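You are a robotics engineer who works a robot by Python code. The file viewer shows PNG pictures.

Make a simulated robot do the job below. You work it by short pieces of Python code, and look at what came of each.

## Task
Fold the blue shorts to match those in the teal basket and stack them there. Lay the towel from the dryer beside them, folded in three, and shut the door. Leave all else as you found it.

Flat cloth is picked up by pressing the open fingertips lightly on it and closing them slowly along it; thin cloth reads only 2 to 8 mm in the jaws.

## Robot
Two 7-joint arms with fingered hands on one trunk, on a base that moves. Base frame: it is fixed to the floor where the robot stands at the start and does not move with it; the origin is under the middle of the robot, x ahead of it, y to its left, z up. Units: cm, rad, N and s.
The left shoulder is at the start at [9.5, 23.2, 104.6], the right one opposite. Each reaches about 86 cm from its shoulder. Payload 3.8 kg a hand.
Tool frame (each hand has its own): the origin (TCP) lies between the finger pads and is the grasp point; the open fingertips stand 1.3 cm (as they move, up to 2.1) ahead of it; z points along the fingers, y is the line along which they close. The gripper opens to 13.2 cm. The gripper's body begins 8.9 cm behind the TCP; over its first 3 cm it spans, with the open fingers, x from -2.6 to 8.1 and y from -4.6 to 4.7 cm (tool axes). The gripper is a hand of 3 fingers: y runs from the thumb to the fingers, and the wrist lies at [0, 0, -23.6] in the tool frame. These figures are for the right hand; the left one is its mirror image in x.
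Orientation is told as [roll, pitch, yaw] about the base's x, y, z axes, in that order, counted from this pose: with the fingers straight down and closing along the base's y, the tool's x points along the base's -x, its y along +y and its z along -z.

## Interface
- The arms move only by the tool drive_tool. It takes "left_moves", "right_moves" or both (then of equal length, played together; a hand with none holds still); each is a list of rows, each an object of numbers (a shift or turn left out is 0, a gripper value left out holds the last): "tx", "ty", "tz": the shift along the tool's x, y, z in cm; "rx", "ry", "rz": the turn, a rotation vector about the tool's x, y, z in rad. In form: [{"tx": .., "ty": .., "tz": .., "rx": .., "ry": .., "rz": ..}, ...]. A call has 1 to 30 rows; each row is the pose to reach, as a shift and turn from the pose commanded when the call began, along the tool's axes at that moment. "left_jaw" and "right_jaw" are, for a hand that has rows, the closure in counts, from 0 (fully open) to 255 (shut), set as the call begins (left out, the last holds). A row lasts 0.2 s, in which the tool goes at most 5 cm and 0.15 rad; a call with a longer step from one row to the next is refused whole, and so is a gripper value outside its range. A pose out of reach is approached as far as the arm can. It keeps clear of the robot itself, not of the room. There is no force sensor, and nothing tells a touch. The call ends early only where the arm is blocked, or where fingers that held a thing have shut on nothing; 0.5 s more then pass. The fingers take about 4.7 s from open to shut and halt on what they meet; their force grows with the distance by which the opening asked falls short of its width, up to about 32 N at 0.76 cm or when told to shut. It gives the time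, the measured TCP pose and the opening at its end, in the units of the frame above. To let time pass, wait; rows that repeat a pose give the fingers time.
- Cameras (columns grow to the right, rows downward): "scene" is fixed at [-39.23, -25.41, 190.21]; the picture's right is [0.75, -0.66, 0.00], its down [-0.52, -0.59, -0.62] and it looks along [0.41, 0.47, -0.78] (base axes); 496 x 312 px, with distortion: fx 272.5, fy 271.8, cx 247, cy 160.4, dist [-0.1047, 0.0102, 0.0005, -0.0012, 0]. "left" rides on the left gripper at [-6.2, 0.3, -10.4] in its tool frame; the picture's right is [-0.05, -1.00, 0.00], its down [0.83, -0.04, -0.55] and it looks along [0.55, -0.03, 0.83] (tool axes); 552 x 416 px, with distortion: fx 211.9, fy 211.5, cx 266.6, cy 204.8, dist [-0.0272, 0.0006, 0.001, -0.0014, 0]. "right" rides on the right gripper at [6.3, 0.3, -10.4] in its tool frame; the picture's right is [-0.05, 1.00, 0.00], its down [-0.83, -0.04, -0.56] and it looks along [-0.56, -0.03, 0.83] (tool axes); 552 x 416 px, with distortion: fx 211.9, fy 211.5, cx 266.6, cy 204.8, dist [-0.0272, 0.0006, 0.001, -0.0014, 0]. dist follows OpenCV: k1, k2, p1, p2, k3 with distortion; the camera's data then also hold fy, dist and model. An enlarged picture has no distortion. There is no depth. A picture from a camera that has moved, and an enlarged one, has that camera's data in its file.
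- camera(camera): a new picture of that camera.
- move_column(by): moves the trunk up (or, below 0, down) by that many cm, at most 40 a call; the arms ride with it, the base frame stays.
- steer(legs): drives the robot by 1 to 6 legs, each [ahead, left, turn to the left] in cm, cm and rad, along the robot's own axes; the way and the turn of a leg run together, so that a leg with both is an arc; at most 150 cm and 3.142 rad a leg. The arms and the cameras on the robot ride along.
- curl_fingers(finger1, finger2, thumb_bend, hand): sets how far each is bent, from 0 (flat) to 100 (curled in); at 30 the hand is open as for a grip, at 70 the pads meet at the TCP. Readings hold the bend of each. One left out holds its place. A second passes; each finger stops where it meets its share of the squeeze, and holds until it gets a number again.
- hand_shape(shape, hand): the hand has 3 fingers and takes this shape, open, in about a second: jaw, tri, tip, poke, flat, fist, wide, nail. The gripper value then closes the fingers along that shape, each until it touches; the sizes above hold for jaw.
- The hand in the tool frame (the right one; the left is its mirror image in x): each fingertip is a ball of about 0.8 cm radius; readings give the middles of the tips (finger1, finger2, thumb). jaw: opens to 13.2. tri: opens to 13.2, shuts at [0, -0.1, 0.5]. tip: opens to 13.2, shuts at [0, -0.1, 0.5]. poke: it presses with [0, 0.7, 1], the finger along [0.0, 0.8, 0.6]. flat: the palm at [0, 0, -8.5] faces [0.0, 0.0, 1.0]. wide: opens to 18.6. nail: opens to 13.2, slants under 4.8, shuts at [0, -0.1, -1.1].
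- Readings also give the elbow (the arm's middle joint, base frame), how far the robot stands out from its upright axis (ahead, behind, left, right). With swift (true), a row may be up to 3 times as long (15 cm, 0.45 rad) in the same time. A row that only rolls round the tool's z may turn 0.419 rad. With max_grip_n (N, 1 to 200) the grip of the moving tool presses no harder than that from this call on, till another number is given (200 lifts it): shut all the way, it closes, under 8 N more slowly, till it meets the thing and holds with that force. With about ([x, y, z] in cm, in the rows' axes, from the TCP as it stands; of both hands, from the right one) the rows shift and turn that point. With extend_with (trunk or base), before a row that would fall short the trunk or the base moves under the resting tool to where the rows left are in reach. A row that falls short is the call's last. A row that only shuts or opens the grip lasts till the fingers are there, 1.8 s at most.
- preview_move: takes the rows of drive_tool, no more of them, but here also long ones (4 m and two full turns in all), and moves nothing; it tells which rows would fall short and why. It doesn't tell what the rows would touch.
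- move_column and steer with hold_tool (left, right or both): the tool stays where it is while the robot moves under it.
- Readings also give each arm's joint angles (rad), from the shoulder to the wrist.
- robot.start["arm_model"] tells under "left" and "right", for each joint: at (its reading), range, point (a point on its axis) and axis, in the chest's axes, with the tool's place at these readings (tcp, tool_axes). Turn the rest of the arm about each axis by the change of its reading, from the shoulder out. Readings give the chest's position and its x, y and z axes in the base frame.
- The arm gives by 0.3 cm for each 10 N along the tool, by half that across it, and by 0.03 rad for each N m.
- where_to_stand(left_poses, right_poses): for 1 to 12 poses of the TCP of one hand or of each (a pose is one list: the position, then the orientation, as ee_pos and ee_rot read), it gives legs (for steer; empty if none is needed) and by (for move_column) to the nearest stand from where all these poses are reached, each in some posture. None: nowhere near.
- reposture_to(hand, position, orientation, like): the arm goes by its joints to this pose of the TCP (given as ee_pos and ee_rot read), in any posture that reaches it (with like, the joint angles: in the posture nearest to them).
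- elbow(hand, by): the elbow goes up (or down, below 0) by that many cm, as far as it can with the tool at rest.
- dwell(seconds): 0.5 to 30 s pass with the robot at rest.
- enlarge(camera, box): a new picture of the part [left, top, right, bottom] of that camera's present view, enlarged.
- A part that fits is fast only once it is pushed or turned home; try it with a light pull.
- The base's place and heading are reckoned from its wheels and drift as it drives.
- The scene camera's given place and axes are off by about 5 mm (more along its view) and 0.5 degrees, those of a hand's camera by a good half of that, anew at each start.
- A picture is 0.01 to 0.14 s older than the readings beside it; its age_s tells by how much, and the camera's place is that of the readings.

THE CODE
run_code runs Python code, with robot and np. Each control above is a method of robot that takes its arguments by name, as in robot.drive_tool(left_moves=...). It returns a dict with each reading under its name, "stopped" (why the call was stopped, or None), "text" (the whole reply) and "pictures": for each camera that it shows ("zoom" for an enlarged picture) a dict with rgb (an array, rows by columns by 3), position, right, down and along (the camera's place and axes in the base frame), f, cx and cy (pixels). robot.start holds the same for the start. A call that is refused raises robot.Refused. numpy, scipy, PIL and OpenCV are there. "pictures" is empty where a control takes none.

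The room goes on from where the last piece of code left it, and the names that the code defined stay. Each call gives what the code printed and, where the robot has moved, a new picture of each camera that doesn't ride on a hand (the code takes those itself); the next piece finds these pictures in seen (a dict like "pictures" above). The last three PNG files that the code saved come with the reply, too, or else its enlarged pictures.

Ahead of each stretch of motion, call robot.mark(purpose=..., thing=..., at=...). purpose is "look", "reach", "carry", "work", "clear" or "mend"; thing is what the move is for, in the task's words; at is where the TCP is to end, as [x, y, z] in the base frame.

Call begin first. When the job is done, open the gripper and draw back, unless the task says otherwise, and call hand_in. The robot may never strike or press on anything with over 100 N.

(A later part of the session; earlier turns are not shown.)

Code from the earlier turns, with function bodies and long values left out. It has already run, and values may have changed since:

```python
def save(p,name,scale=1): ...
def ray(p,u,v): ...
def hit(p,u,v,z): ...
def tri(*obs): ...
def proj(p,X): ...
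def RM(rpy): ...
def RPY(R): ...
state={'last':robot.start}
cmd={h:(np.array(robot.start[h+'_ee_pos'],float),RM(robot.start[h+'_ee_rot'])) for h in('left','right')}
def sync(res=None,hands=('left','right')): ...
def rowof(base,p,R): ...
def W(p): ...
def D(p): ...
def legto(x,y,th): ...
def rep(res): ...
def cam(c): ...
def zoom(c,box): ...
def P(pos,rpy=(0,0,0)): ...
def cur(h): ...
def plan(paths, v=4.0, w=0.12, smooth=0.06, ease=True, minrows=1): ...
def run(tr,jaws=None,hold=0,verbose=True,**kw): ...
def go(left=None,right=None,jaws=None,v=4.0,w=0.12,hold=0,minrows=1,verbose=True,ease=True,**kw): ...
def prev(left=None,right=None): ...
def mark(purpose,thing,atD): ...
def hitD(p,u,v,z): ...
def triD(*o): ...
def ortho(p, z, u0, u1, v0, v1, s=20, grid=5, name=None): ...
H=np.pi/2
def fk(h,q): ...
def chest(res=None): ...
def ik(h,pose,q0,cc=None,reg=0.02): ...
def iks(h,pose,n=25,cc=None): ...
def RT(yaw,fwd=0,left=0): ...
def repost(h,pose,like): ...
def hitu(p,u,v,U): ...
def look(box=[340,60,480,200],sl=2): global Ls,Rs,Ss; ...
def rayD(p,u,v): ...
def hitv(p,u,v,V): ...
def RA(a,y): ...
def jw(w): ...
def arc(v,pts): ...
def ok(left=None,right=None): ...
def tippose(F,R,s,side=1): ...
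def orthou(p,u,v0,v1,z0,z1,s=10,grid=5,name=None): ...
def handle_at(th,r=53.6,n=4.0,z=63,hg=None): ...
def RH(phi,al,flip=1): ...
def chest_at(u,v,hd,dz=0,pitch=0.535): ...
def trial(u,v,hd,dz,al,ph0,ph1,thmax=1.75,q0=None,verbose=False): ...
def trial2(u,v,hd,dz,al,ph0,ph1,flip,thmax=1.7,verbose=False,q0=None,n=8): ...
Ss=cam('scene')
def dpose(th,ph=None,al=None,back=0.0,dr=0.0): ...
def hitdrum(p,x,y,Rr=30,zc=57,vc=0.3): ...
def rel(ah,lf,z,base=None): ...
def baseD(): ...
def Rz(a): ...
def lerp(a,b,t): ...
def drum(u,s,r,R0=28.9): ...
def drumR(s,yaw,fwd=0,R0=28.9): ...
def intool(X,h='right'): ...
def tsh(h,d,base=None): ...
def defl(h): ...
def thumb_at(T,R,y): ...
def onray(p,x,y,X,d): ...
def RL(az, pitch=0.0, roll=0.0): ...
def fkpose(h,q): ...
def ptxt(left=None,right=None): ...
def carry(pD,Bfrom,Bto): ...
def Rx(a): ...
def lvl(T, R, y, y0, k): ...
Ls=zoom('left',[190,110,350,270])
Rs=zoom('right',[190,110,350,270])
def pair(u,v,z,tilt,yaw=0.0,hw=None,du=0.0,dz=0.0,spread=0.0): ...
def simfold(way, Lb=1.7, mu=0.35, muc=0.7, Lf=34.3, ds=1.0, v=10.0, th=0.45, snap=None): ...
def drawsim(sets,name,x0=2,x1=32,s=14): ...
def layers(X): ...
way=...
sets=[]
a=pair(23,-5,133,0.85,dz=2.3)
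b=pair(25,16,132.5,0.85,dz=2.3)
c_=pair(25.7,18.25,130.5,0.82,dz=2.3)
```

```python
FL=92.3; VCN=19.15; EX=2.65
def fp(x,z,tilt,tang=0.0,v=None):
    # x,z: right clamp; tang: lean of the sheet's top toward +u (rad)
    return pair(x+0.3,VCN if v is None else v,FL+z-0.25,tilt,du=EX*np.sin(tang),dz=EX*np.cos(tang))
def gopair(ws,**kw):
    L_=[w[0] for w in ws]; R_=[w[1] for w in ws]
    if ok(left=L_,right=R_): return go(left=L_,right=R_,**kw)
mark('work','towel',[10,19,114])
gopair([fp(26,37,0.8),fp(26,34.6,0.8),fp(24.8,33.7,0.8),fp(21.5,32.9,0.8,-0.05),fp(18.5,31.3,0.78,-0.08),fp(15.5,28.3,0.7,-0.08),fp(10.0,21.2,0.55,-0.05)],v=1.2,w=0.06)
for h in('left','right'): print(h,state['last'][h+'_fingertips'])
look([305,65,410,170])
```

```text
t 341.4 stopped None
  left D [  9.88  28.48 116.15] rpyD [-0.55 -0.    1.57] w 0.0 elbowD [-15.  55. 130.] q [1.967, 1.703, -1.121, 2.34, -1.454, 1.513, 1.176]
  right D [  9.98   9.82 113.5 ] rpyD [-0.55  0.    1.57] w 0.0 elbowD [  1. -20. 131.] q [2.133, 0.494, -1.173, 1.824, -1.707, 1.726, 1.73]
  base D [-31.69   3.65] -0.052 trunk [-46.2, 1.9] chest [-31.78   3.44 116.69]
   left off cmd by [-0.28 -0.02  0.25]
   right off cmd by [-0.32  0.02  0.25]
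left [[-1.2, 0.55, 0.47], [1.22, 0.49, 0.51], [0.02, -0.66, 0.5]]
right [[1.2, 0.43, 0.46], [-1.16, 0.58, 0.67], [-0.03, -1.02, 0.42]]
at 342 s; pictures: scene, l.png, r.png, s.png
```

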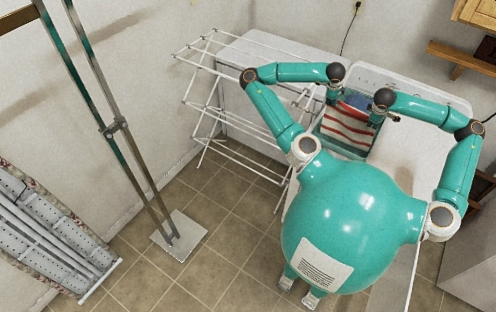

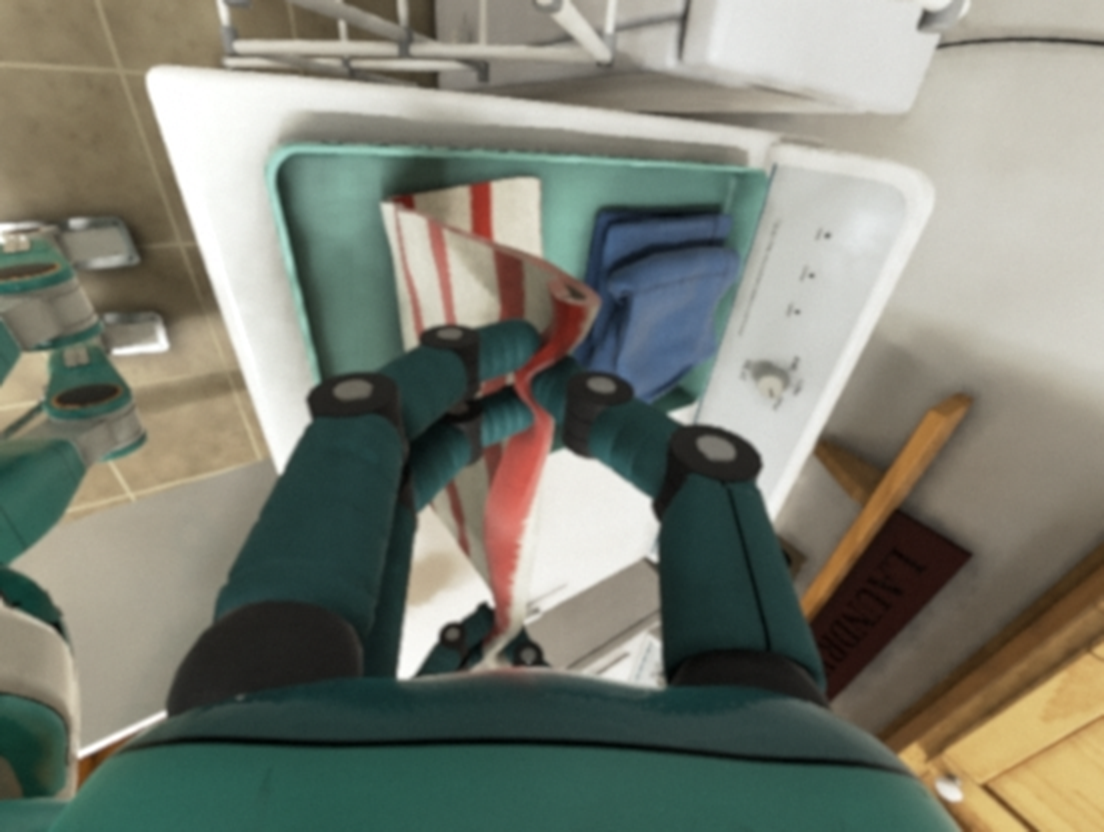

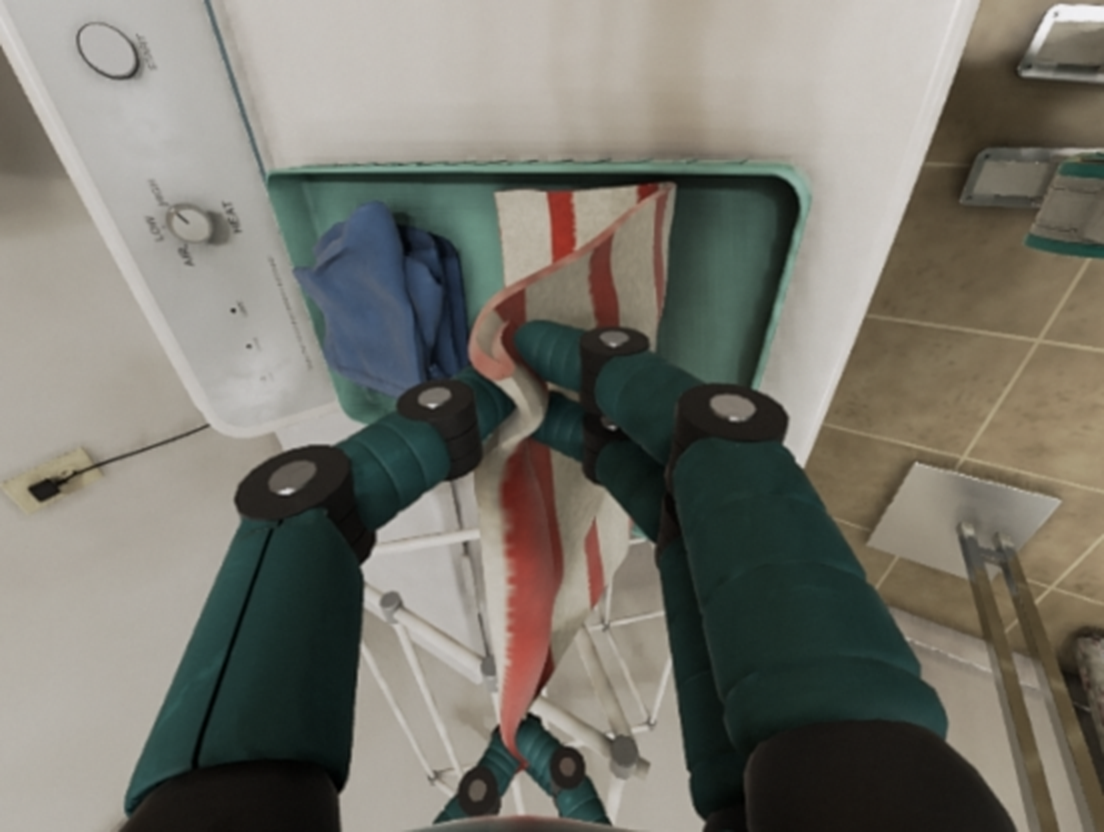

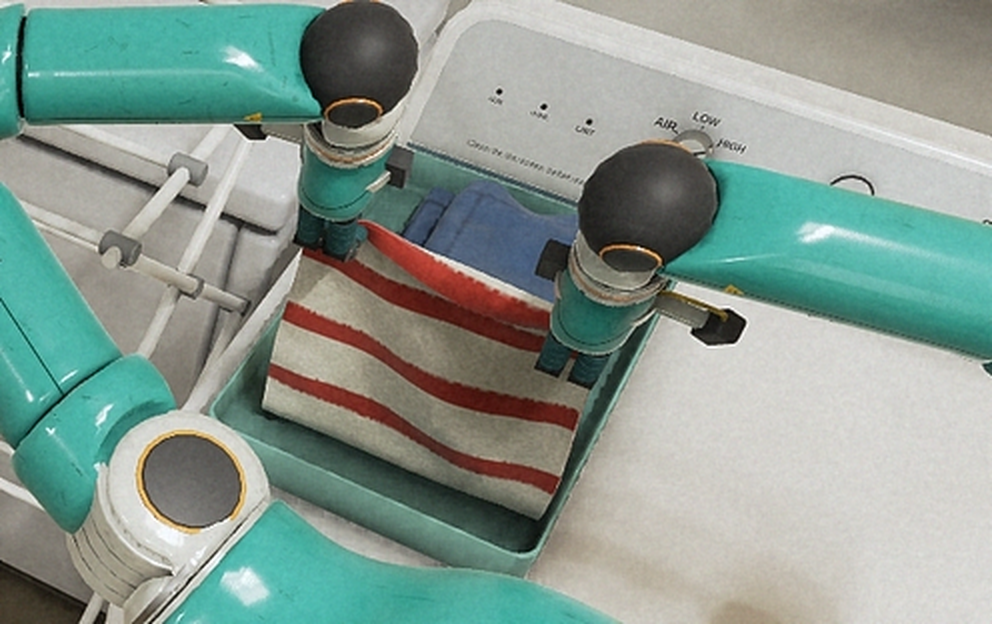

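```python
for k,p,px in [('BL',Ls,(539,178)),('s6',Ls,(490,182)),('s6',Ls,(470,185)),('s5',Ls,(413,196)),('bend',Ls,(383,203)),('BR',Rs,(496,193)),('s6',Rs,(548,192)),('s6',Rs,(572,192)),('s5',Rs,(638,185)),('s5',Rs,(658,184)),('bend',Rs,(675,184))]:
    print(k,hitD(p,px[0]/2,px[1]/2,92.7).round(1))
way=[(26,34.6,0.8),(24.8,33.7,0.8),(21.5,32.9,0.8),(18.5,31.3,0.78),(15.5,28.3,0.7),(10.0,21.2,0.55),(16,19.2,0.5),(22.5,12.2,0.4),(25.6,7.3,0.3),(22.5,6.4,0.45),(19,3.8,0.7)]
sets=[]
for Lb,mu in [(1.1,0.25),(1.4,0.5),(1.7,0.25)]:
    sh=simfold(way,Lb,mu,Lf=33.6,v=6); sets.append(('Lb %.1f mu %.2f'%(Lb,mu),sh)); print(sets[-1][0],layers(sh[-1]),[float(round(s[-1,0],1)) for s in sh[:7]],sh[5][:,0].min().round(1),sh[8][:,0].min().round(1))
```

```text
BL [24.6 31.5 92.7]
s6 [20.2 31.3 92.7]
s6 [18.6 31.1 92.7]
s5 [14.2 30.4 92.7]
bend [12.1 30.  92.7]
BR [25.8  7.3 92.7]
s6 [21.1  7.2 92.7]
s6 [19.2  7.2 92.7]
s5 [14.4  6.7 92.7]
s5 [13.1  6.6 92.7]
bend [12.   6.6 92.7]
Lb 1.1 mu 0.25 B 24.7 c1 11.9(s12.8) c2 24.7(s26.7) A 11.7 [26.5, 26.2, 25.9, 24.8, 24.7, 24.7, 24.7] 9.6 11.9
Lb 1.4 mu 0.50 B 25.7 c1 12.3(s13.8) c2 24.7(s26.7) A 11.7 [26.6, 26.4, 26.3, 25.8, 25.7, 25.7, 25.7] 9.6 12.4
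Lb 1.7 mu 0.25 B 25.1 c1 12.1(s13.8) c2 24.7(s26.7) A 11.7 [26.6, 26.4, 26.3, 25.3, 25.1, 25.1, 25.1] 9.6 12.3
at 342 s; pictures: none, as the robot has not moved
```

```python
gopair([fp(16,19.2,0.5,0.25),fp(22.5,12.2,0.4,0.1),fp(25.6,7.3,0.3,-0.05)],v=1.2,w=0.06)
for h in('left','right'): print(h,state['last'][h+'_fingertips'])
look([305,75,410,170])
```

```text
t 346.6 stopped None
  left D [ 25.6   28.58 102.31] rpyD [-0.31 -0.    1.57] w 0.0 elbowD [ -4.  49. 125.] q [1.728, 1.293, -1.346, 1.707, -1.597, 1.349, 0.867]
  right D [25.58  9.83 99.61] rpyD [-0.3   0.    1.57] w 0.0 elbowD [  3. -16. 121.] q [1.888, 0.298, -1.299, 1.089, -1.752, 1.466, 1.143]
  base D [-31.69   3.64] -0.052 trunk [-46.2, 1.9] chest [-31.82   3.45 116.73]
   left off cmd by [-0.17  0.08  0.31]
   right off cmd by [-0.32  0.03  0.26]
left [[-1.2, 0.55, 0.47], [1.22, 0.49, 0.51], [0.02, -0.66, 0.5]]
right [[1.2, 0.43, 0.46], [-1.2, 0.62, 0.62], [-0.05, -0.91, 0.42]]
at 347 s; pictures: scene, l.png, r.png, s.png
```

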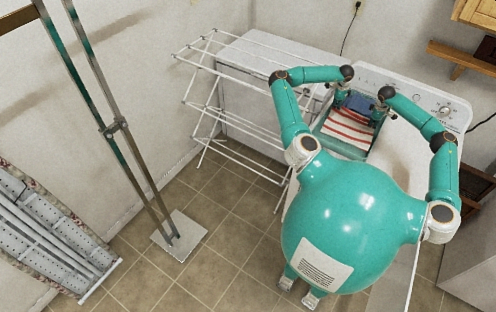

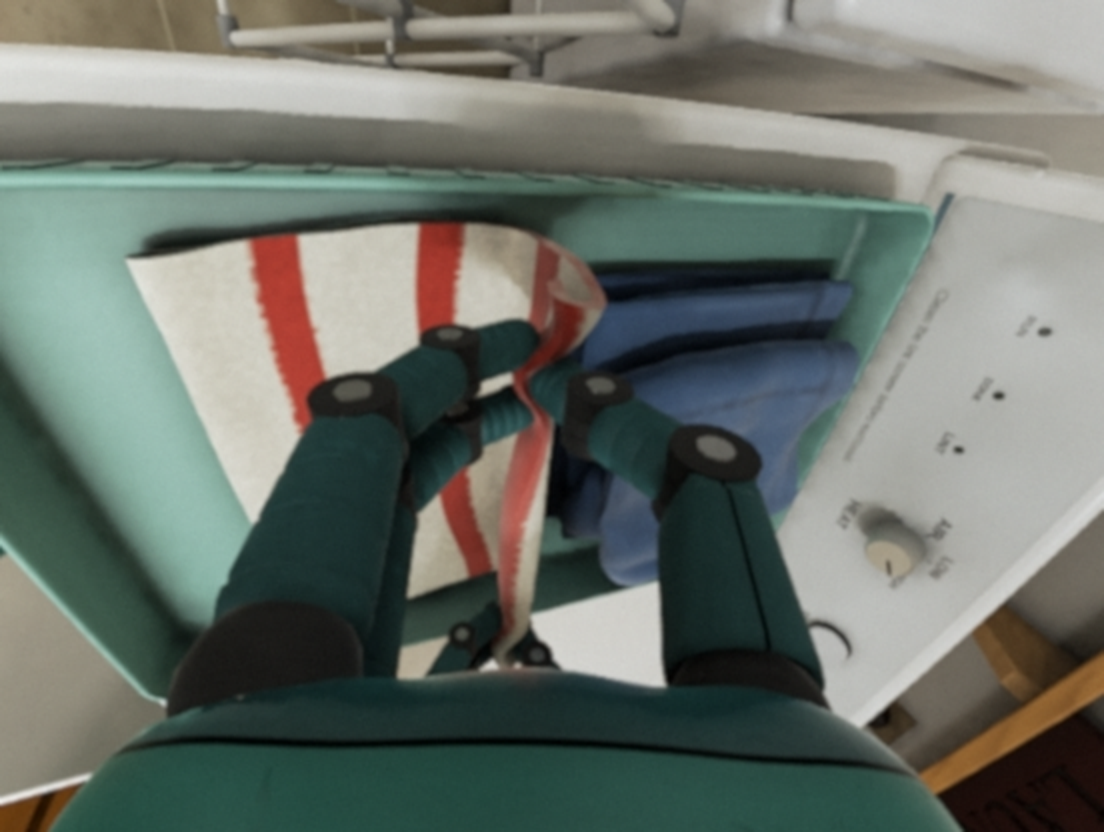

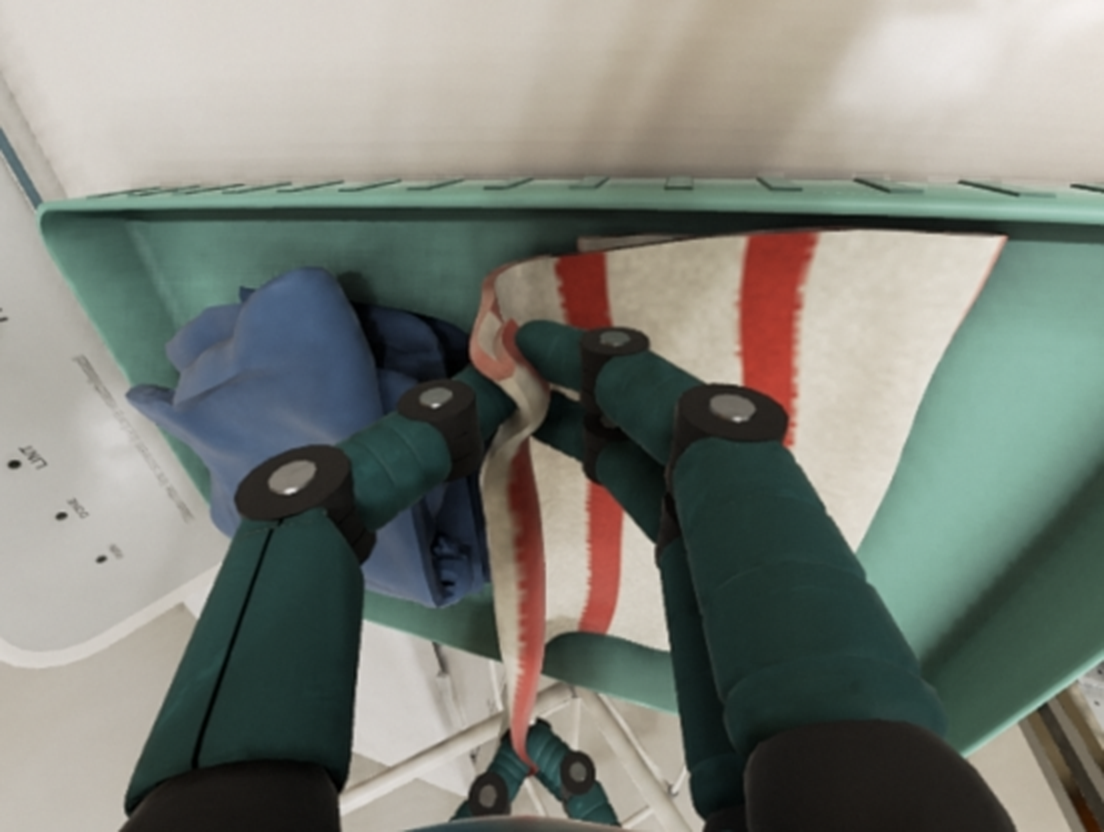

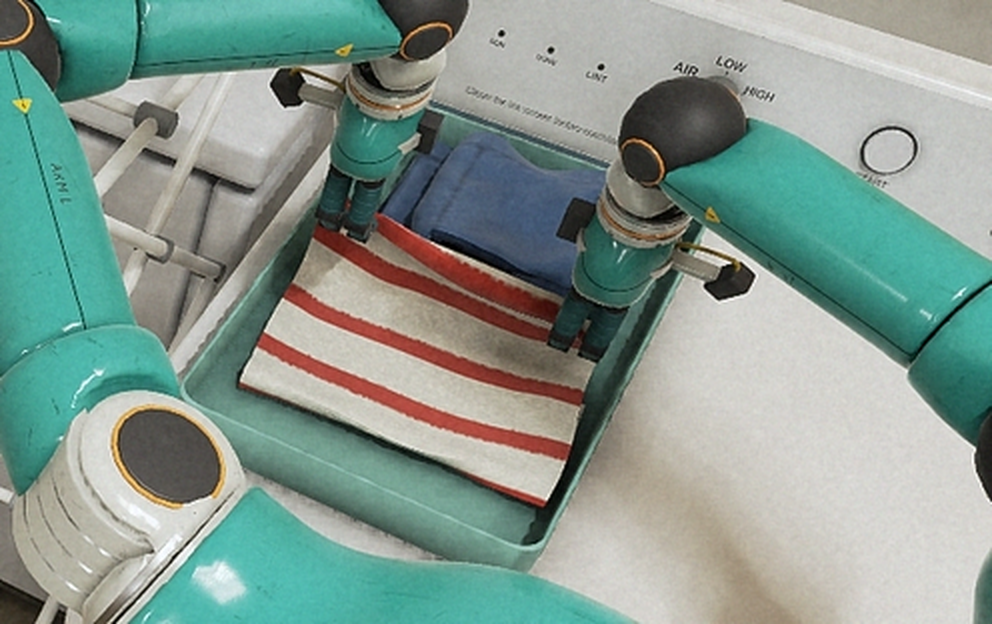

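```python
for k,p,px,z in [('c1 L',Ls,(128,259),93.5),('s4',Ls,(249,240),93.2),('s4',Ls,(297,235),93.2),('s3',Ls,(419,223),93.2),('s3',Ls,(465,223),93.5),('c1 R',Rs,(1006,236),93.5),('c1 M',Rs,(905,450),93.5),('s4',Rs,(818,233),93.2),('s4',Rs,(748,236),93.2),('s3',Rs,(603,251),93.3),('s3',Rs,(556,256),94),('B',Rs,(578,238),92.7)]:
    print(k,hitD(p,px[0]/2,px[1]/2,z).round(1))
print(triD((Ss,238/2,385/2),(Ls,128/2,259/2)),triD((Ss,547/2,503/2),(Rs,1006/2,236/2)))
```

```text
c1 L [13.2 30.4 93.5]
s4 [17.1 30.9 93.2]
s4 [18.8 31.  93.2]
s3 [23.4 31.4 93.2]
s3 [25.2 31.4 93.5]
c1 R [12.8  6.5 93.5]
c1 M [12.4 14.4 93.5]
s4 [17.7  6.6 93.2]
s4 [19.7  6.8 93.2]
s3 [24.6  7.4 93.3]
s3 [26.2  7.4 94. ]
B [25.7  7.1 92.7]
(array([12.41, 30.46, 91.99]), [0.42, 0.42]) (array([12.57,  6.33, 93.16]), [0.2, 0.2])
at 347 s; pictures: none, as the robot has not moved
```

```python
gopair([fp(24.6,6.3,0.3,-0.3),fp(22.2,5.3,0.35,-0.8),fp(19.6,3.7,0.4,-1.4)],v=0.9,w=0.06)
for h in('left','right'): print(h,state['last'][h+'_fingertips'])
look([305,75,410,170])
```

```text
t 349.6 stopped None
  left D [17.11 28.58 96.51] rpyD [-0.4  -0.    1.57] w 0.0 elbowD [ -8.  53. 124.] q [1.581, 1.477, -1.365, 2.171, -1.847, 1.213, 1.19]
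  right D [19.57  9.82 95.95] rpyD [-0.39  0.    1.57] w 0.0 elbowD [  4. -19. 120.] q [1.831, 0.386, -1.367, 1.503, -1.901, 1.449, 1.478]
  base D [-31.69   3.65] -0.052 trunk [-46.2, 1.9] chest [-31.82   3.45 116.73]
   left off cmd by [-0.18  0.08  0.31]
   right off cmd by [-0.33  0.02  0.2 ]
left [[-1.2, 0.55, 0.47], [1.22, 0.49, 0.51], [0.02, -0.66, 0.5]]
right [[1.2, 0.43, 0.46], [-1.2, 0.62, 0.62], [0.04, -1.04, 0.36]]
at 350 s; pictures: scene, l.png, r.png, s.png
```

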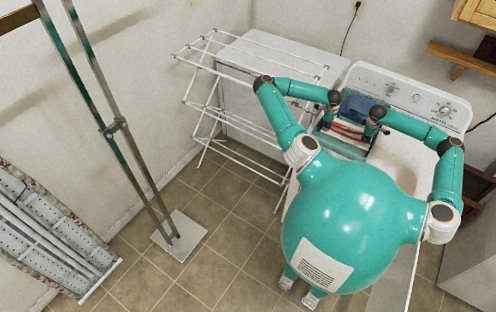

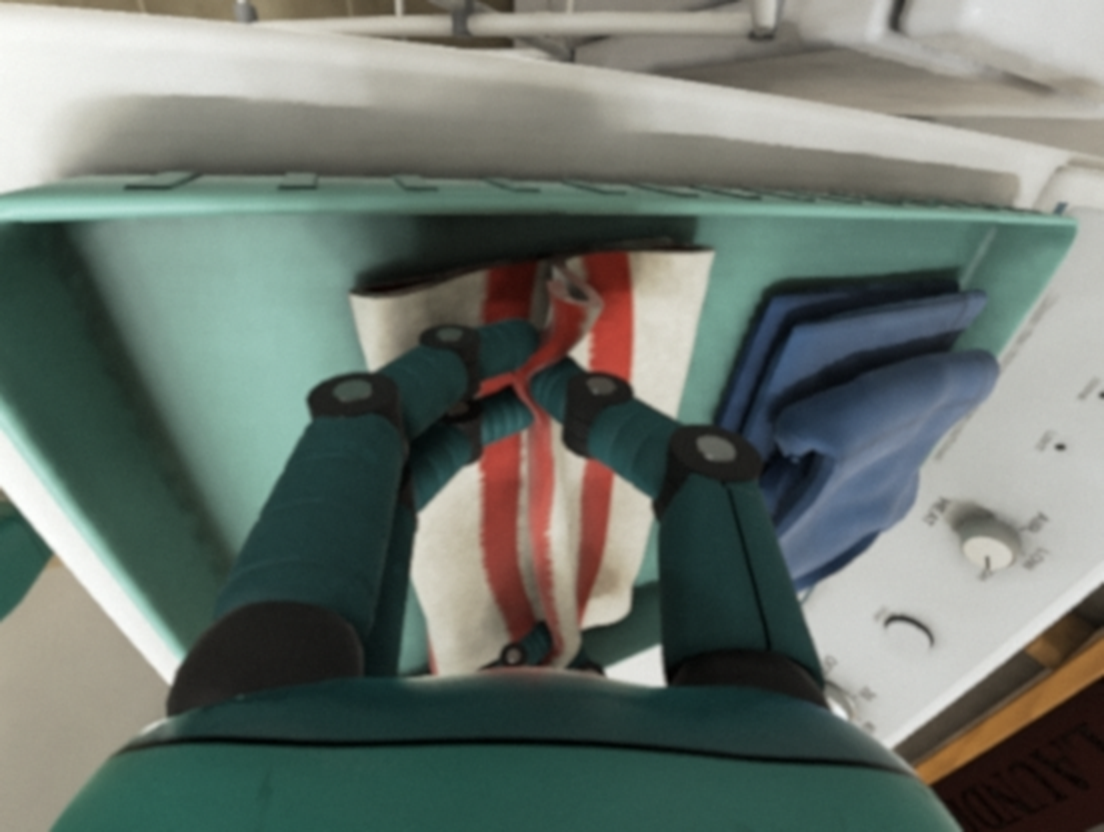

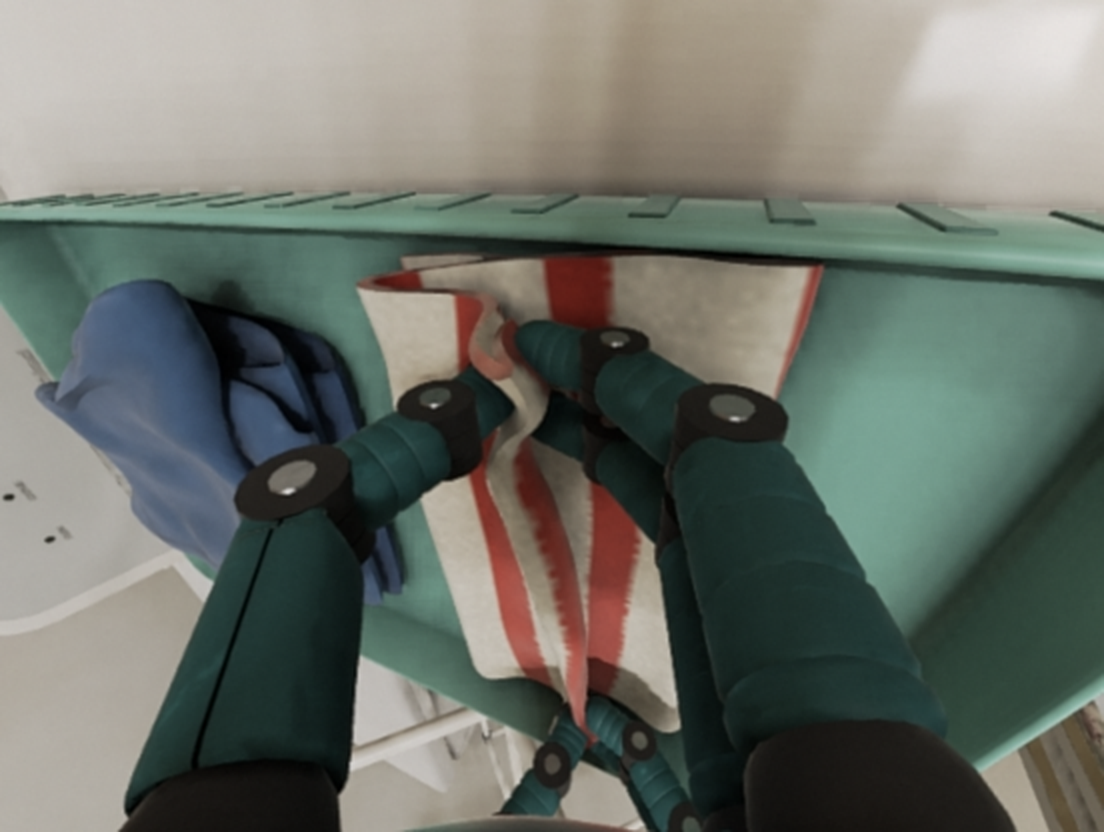

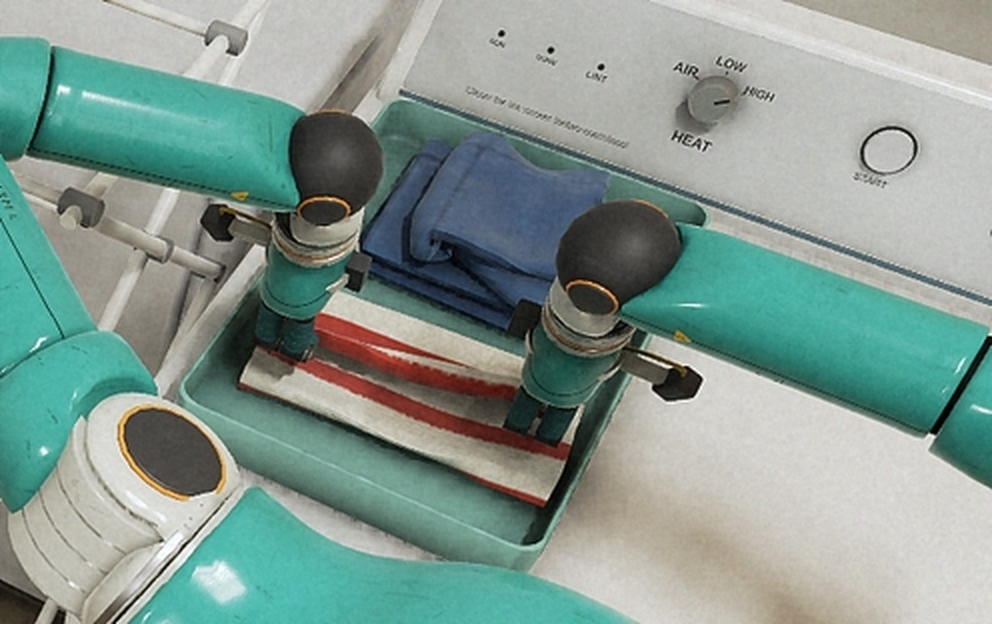

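```python
pl,Rl=cur('left'); pr,Rr_=cur('right')
Lrows=[];Rrows=[]
dr=[0.5,1.0,1.6,2.2,2.9,3.6,4.3,5.0,5.7,6.3,6.8,7.1,7.2,7.2,7.2]; zr=[0,0,0.1,0.2,0.3,0.3,0.3,0.3,0.3,0.5,1.0,2.2,4.2,7,9]
dl=[0.4,0.8,1.3,1.8,2.3,2.8,3.3,3.8,4.2,4.5,4.7,4.8,4.8,4.8,4.8]
for a,b,z in zip(dl,dr,zr):
    Lrows.append(P(pl+[-a,0,z-min(0.4,a*0.2)],Rl)); Rrows.append(P(pr+[-b,0,z],Rr_))
if ok(left=Lrows,right=Rrows):
    mark('clear','towel',[12.5,19,105])
    run({'left':Lrows,'right':Rrows},jaws={'left':jw(3.2),'right':jw(4.2)})
look([305,75,410,170])
```

```text
t 353.1 stopped None
  left D [ 12.22  28.52 105.07] rpyD [-0.4  -0.    1.57] w 3.37 elbowD [-12.  54. 127.] q [1.742, 1.611, -1.255, 2.307, -1.614, 1.368, 1.182]
  right D [ 12.39   9.75 104.96] rpyD [-0.39  0.    1.57] w 4.3 elbowD [  3. -20. 125.] q [1.958, 0.454, -1.23, 1.735, -1.754, 1.637, 1.635]
  base D [-31.69   3.65] -0.052 trunk [-46.2, 1.9] chest [-31.84   3.44 116.74]
   left off cmd by [-0.27  0.02  0.27]
   right off cmd by [-0.31 -0.05  0.21]
at 353 s; pictures: scene, l.png, r.png, s.png
```

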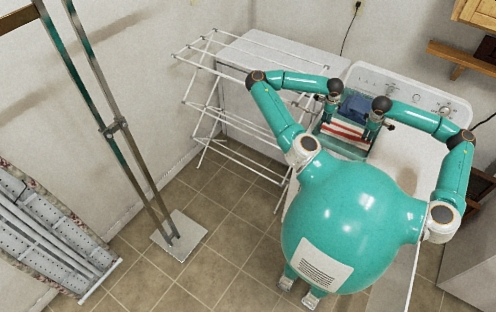

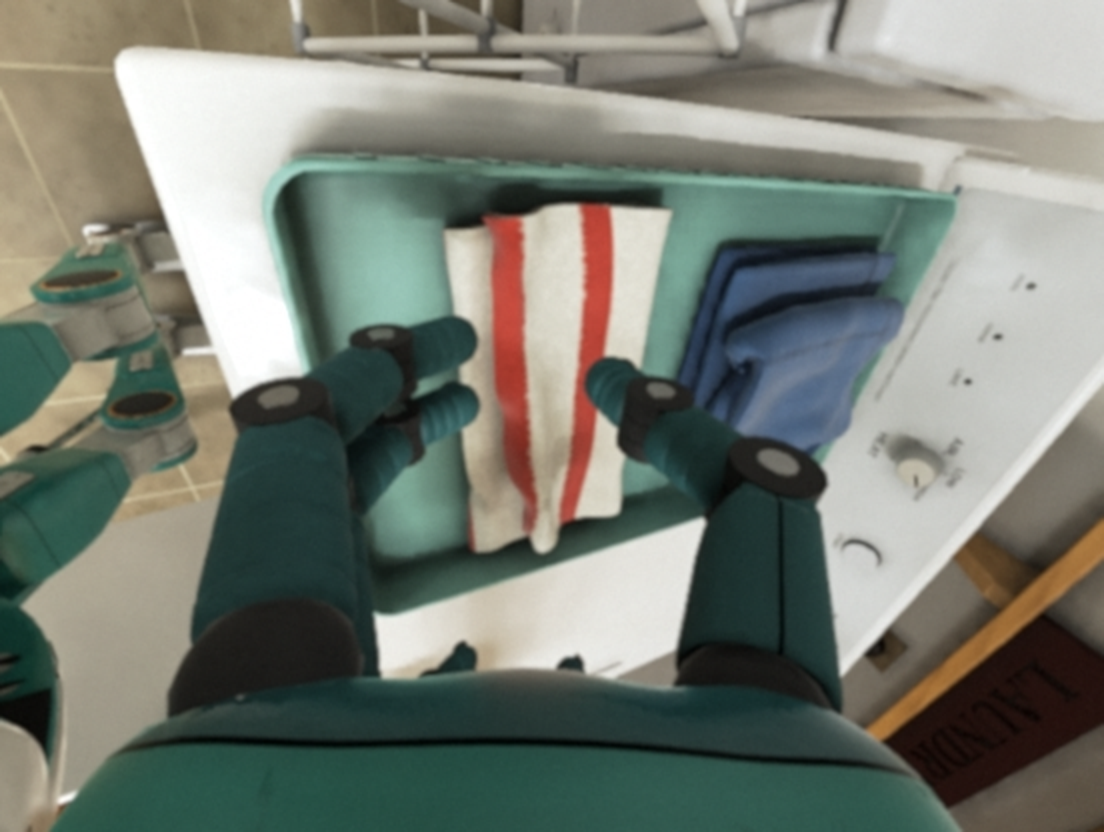

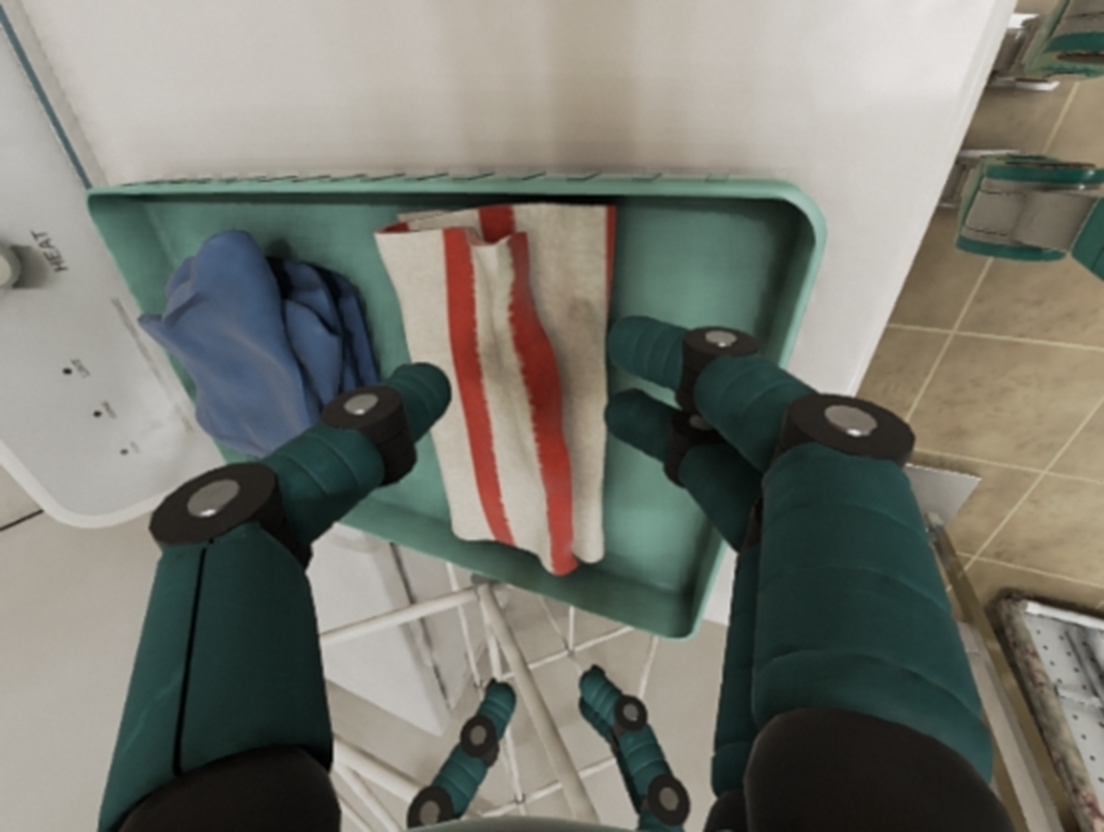

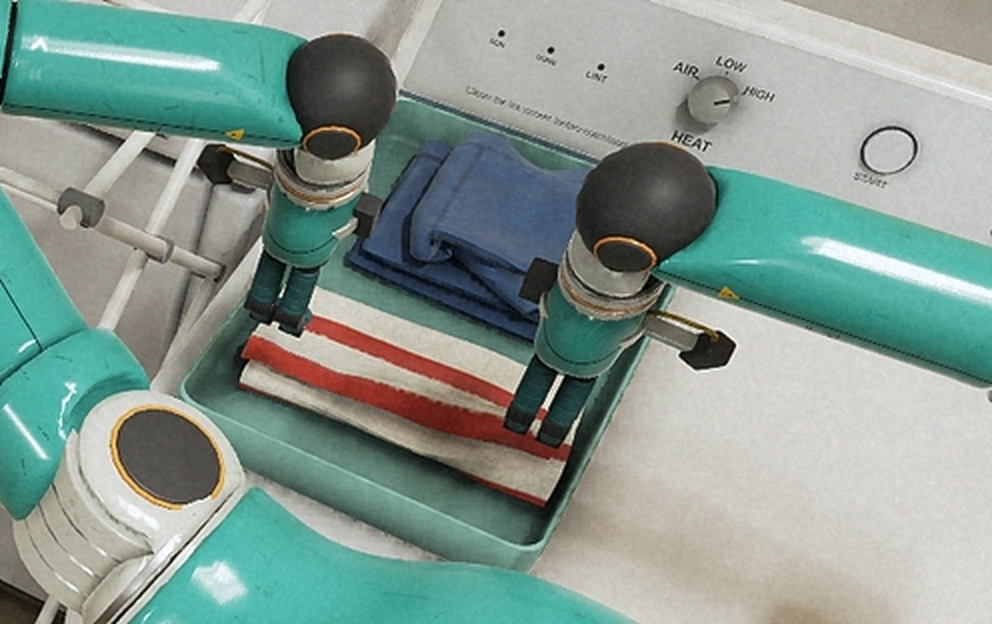

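```python
Rz_=zoom('right',[180,85,320,195]); Lz_=zoom('left',[210,85,350,195]); Sz=zoom('scene',[318,114,378,158])
save(Rz_,'r.png',2); save(Lz_,'l.png',2); save(Sz,'s.png',2)
```

```text
at 353 s; pictures: r.png, l.png, s.png
```

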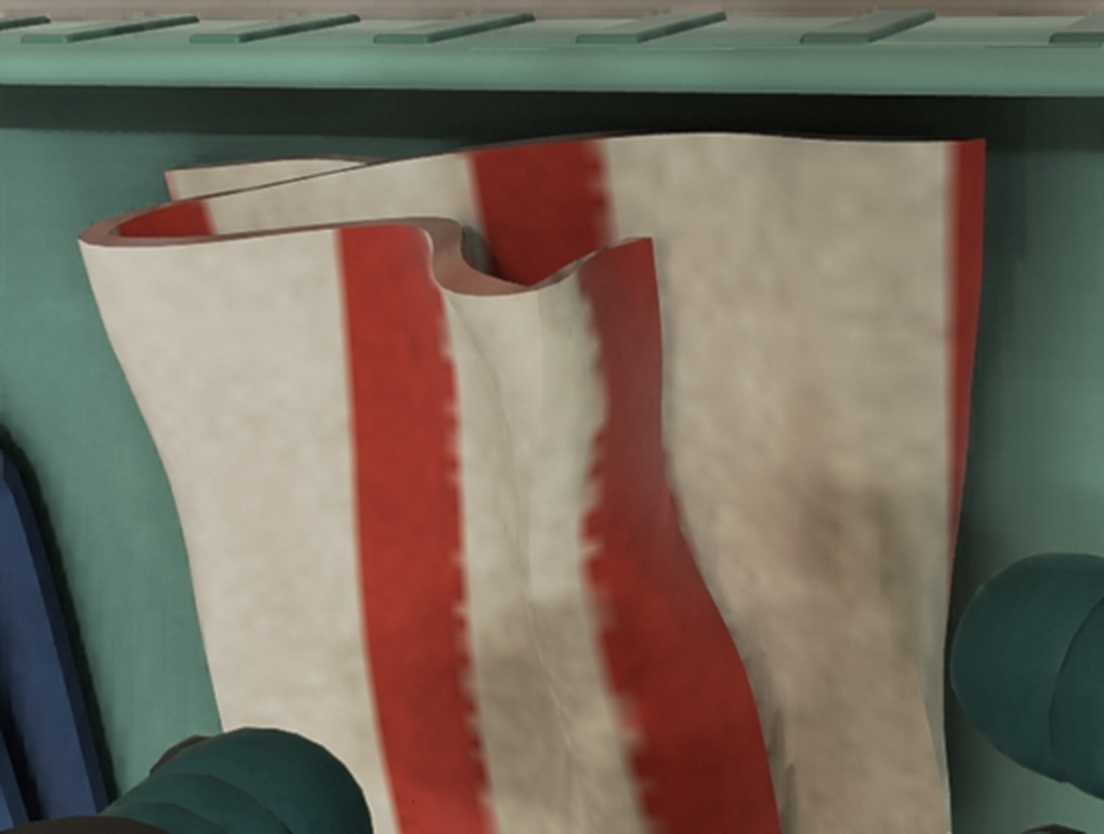

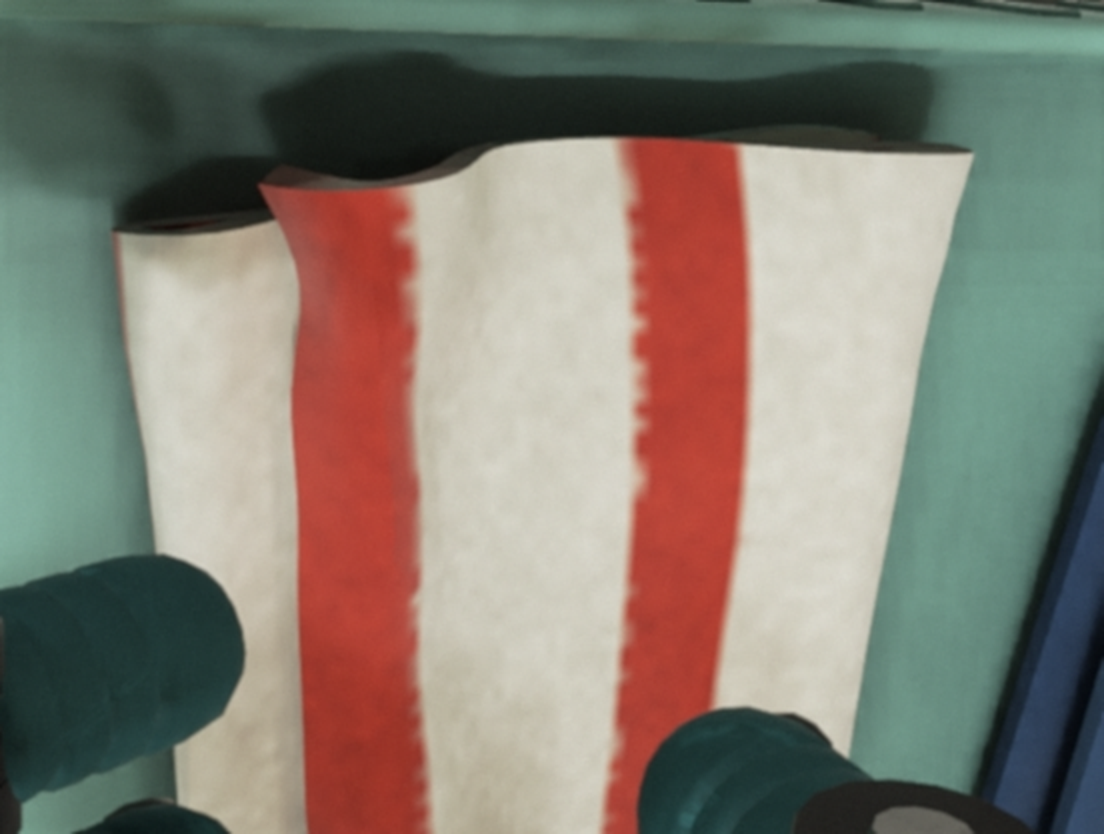

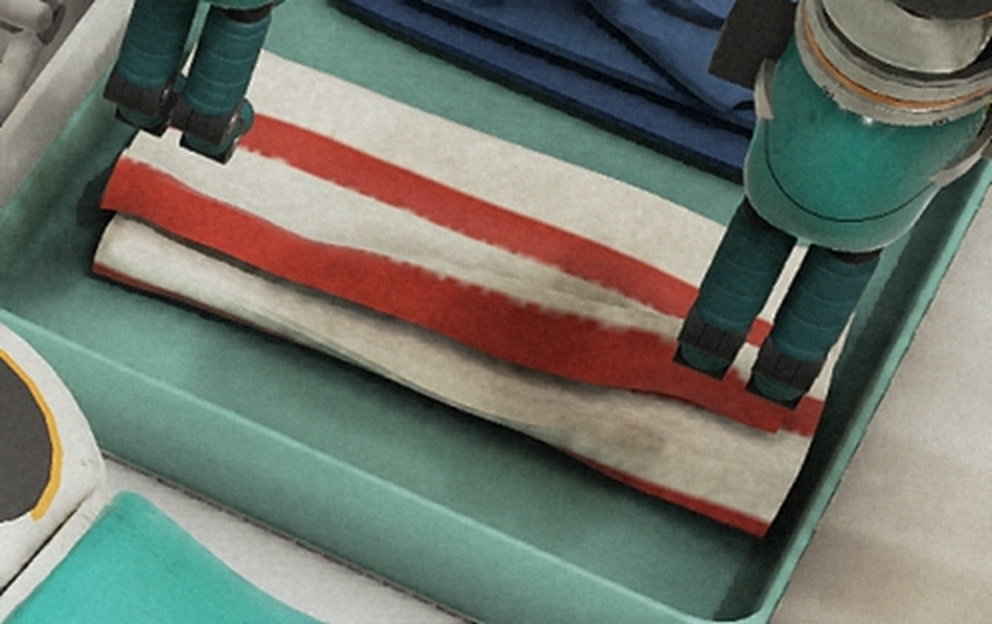

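```python
print('A right',triD((Rz_,652/2,238/2),(Sz,780/2,432/2)))
print('c1 right',triD((Rz_,985/2,140/2),(Sz,766/2,535/2)))
print('A left',triD((Lz_,260/2,183/2),(Sz,101/2,208/2)))
print('c1 left',triD((Lz_,114/2,232/2),(Sz,93/2,272/2)))
for k,p,px,z in [('c2 R',Rz_,(80,238),94),('s2 far',Rz_,(337,232),93.7),('arch',Rz_,(500,295),95.5),('A',Rz_,(652,238),93.6),('A',Rz_,(665,450),93.6),('A',Rz_,(745,660),93.6),('A',Rz_,(778,820),93.6),('c2 L',Lz_,(972,153),94),('A L',Lz_,(298,300),93.7),('A L',Lz_,(300,600),93.7),('s1 L',Lz_,(415,300),94.3),('s2 L',Lz_,(638,300),93.6)]:
    print(k,hitD(p,px[0]/2,px[1]/2,z).round(1))
```

```text
A right (array([17.4 ,  7.56, 93.  ]), [0.31, 0.31])
c1 right (array([12.96,  6.41, 92.42]), [0.26, 0.26])
A left (array([14.16, 31.32, 93.29]), [0.26, 0.26])
c1 left (array([12.55, 30.53, 91.77]), [0.3, 0.3])
c2 R [26.8  7.9 94. ]
s2 far [22.3  7.8 93.7]
arch [18.7  8.1 95.5]
A [17.3  7.7 93.6]
A [17.2 10.7 93.6]
A [16.1 13.8 93.6]
A [15.6 16.6 93.6]
c2 L [25.  31.5 94. ]
A L [14.7 29.7 93.7]
A L [14.7 25.5 93.7]
s1 L [16.1 29.8 94.3]
s2 L [19.9 29.5 93.6]
at 353 s; pictures: none, as the robot has not moved
```

```python
R0_=RT(H,0.0)
Lw=[P([17.3,28.3,99],RT(H,0.1)),P([18.1,28.3,96],R0_),P([18.1,28.3,94.25],R0_)]
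Rw=[P([19.3,10.4,99],RT(H,0.1)),P([20.6,10.4,96.5],R0_),P([20.6,10.4,94.25],R0_)]
if ok(left=Lw,right=Rw):
    mark('work','towel',[19,10.4,94.3])
    go(left=Lw,right=Rw,jaws={'right':jw(3.0)},v=1.6,w=0.08)
for h in('left','right'): print(h,defl(h),state['last'][h+'_fingertips'])
Rz_=zoom('right',[170,100,370,250]); Lz_=zoom('left',[170,100,370,250]); save(Rz_,'r.png',1.5); save(Lz_,'l.png',1.5)
```

```text
t 355.5 stopped None
  left D [17.9  28.37 94.58] rpyD [-0.01 -0.    1.57] w 3.37 elbowD [ -3.  49. 122.] q [1.628, 1.276, -1.398, 1.759, -1.449, 1.417, 0.881]
  right D [20.16 10.45 94.63] rpyD [ 0.   -0.    1.57] w 2.95 elbowD [  3. -14. 118.] q [1.81, 0.216, -1.26, 0.963, -1.587, 1.58, 1.065]
  base D [-31.69   3.65] -0.052 trunk [-46.2, 1.9] chest [-31.87   3.44 116.72]
   left off cmd by [-0.2   0.07  0.33]
   right off cmd by [-0.44  0.05  0.38]
left [-0.07  0.2  -0.33] [[-1.14, 2.44, 0.55], [1.12, 2.43, 0.53], [0.01, -2.65, 0.44]]
right [-0.05  0.44 -0.38] [[1.26, 2.18, 0.54], [-1.14, 2.18, 0.47], [0.03, -2.42, 0.39]]
at 356 s; pictures: scene, r.png, l.png
```

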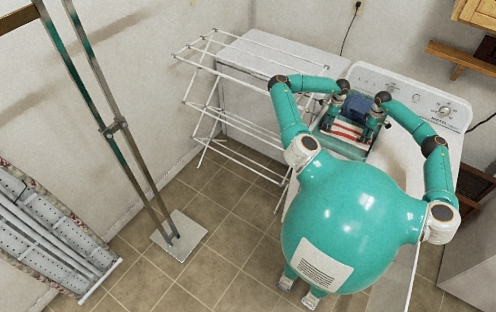

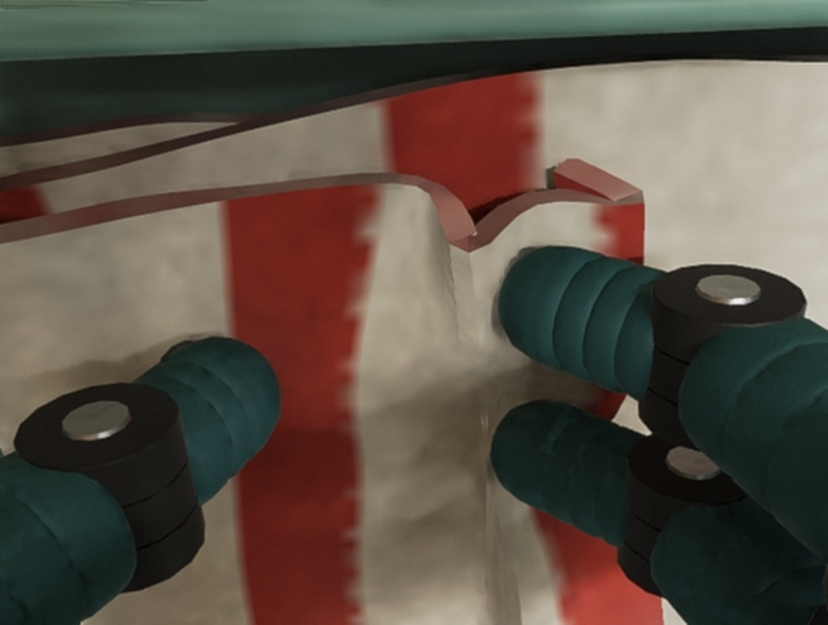

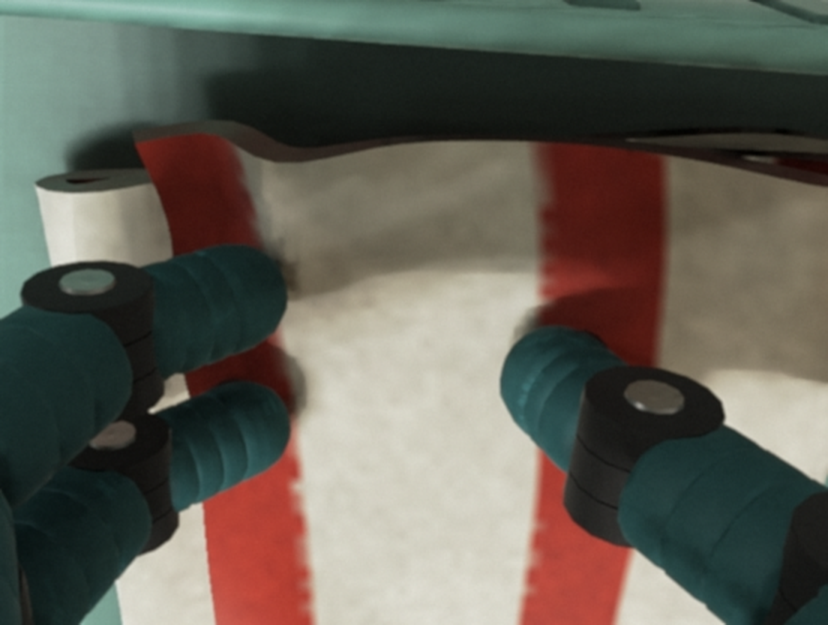

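```python
TL=cmd['left'][0]+cmd['left'][1]@np.array([0,-2.5,0.42]); TR=cmd['right'][0]+cmd['right'][1]@np.array([0,-2.3,0.42]); Rb_=cmd['left'][1]
yl=[2.7,2.95,3.2,3.35,3.35,3.35]; yr=[2.1,1.85,1.6,1.35,1.3,1.3]
run({'left':[thumb_at(TL,Rb_,y) for y in yl],'right':[thumb_at(TR,Rb_,y) for y in yr]},jaws={'left':jw(5.1),'right':jw(1.25)})
for h in('left','right'): print(h,defl(h),state['last'][h+'_fingertips'])
Rz_=zoom('right',[170,100,370,250]); Lz_=zoom('left',[170,100,370,250]); save(Rz_,'r.png',1.5); save(Lz_,'l.png',1.5)
```

```text
t 358.0 stopped None
  left D [17.02 28.38 94.58] rpyD [-0.01 -0.    1.57] w 2.3 elbowD [ -4.  50. 122.] q [1.625, 1.295, -1.396, 1.799, -1.452, 1.414, 0.904]
  right D [21.26 10.38 94.58] rpyD [-0.   -0.    1.57] w 0.94 elbowD [  3. -13. 118.] q [1.819, 0.19, -1.262, 0.887, -1.587, 1.576, 1.014]
  base D [-31.69   3.65] -0.052 trunk [-46.2, 1.9] chest [-31.85   3.43 116.7 ]
   left off cmd by [-0.23  0.08  0.33]
   right off cmd by [-0.34 -0.02  0.33]
left [-0.08  0.23 -0.33] [[-1.21, 1.6, 0.24], [1.21, 1.58, 0.47], [-0.08, -1.62, 0.17]]
right [ 0.02  0.34 -0.33] [[1.2, 1.09, 0.38], [-1.23, 0.98, 0.41], [-0.06, -0.85, 0.23]]
at 358 s; pictures: scene, r.png, l.png
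```

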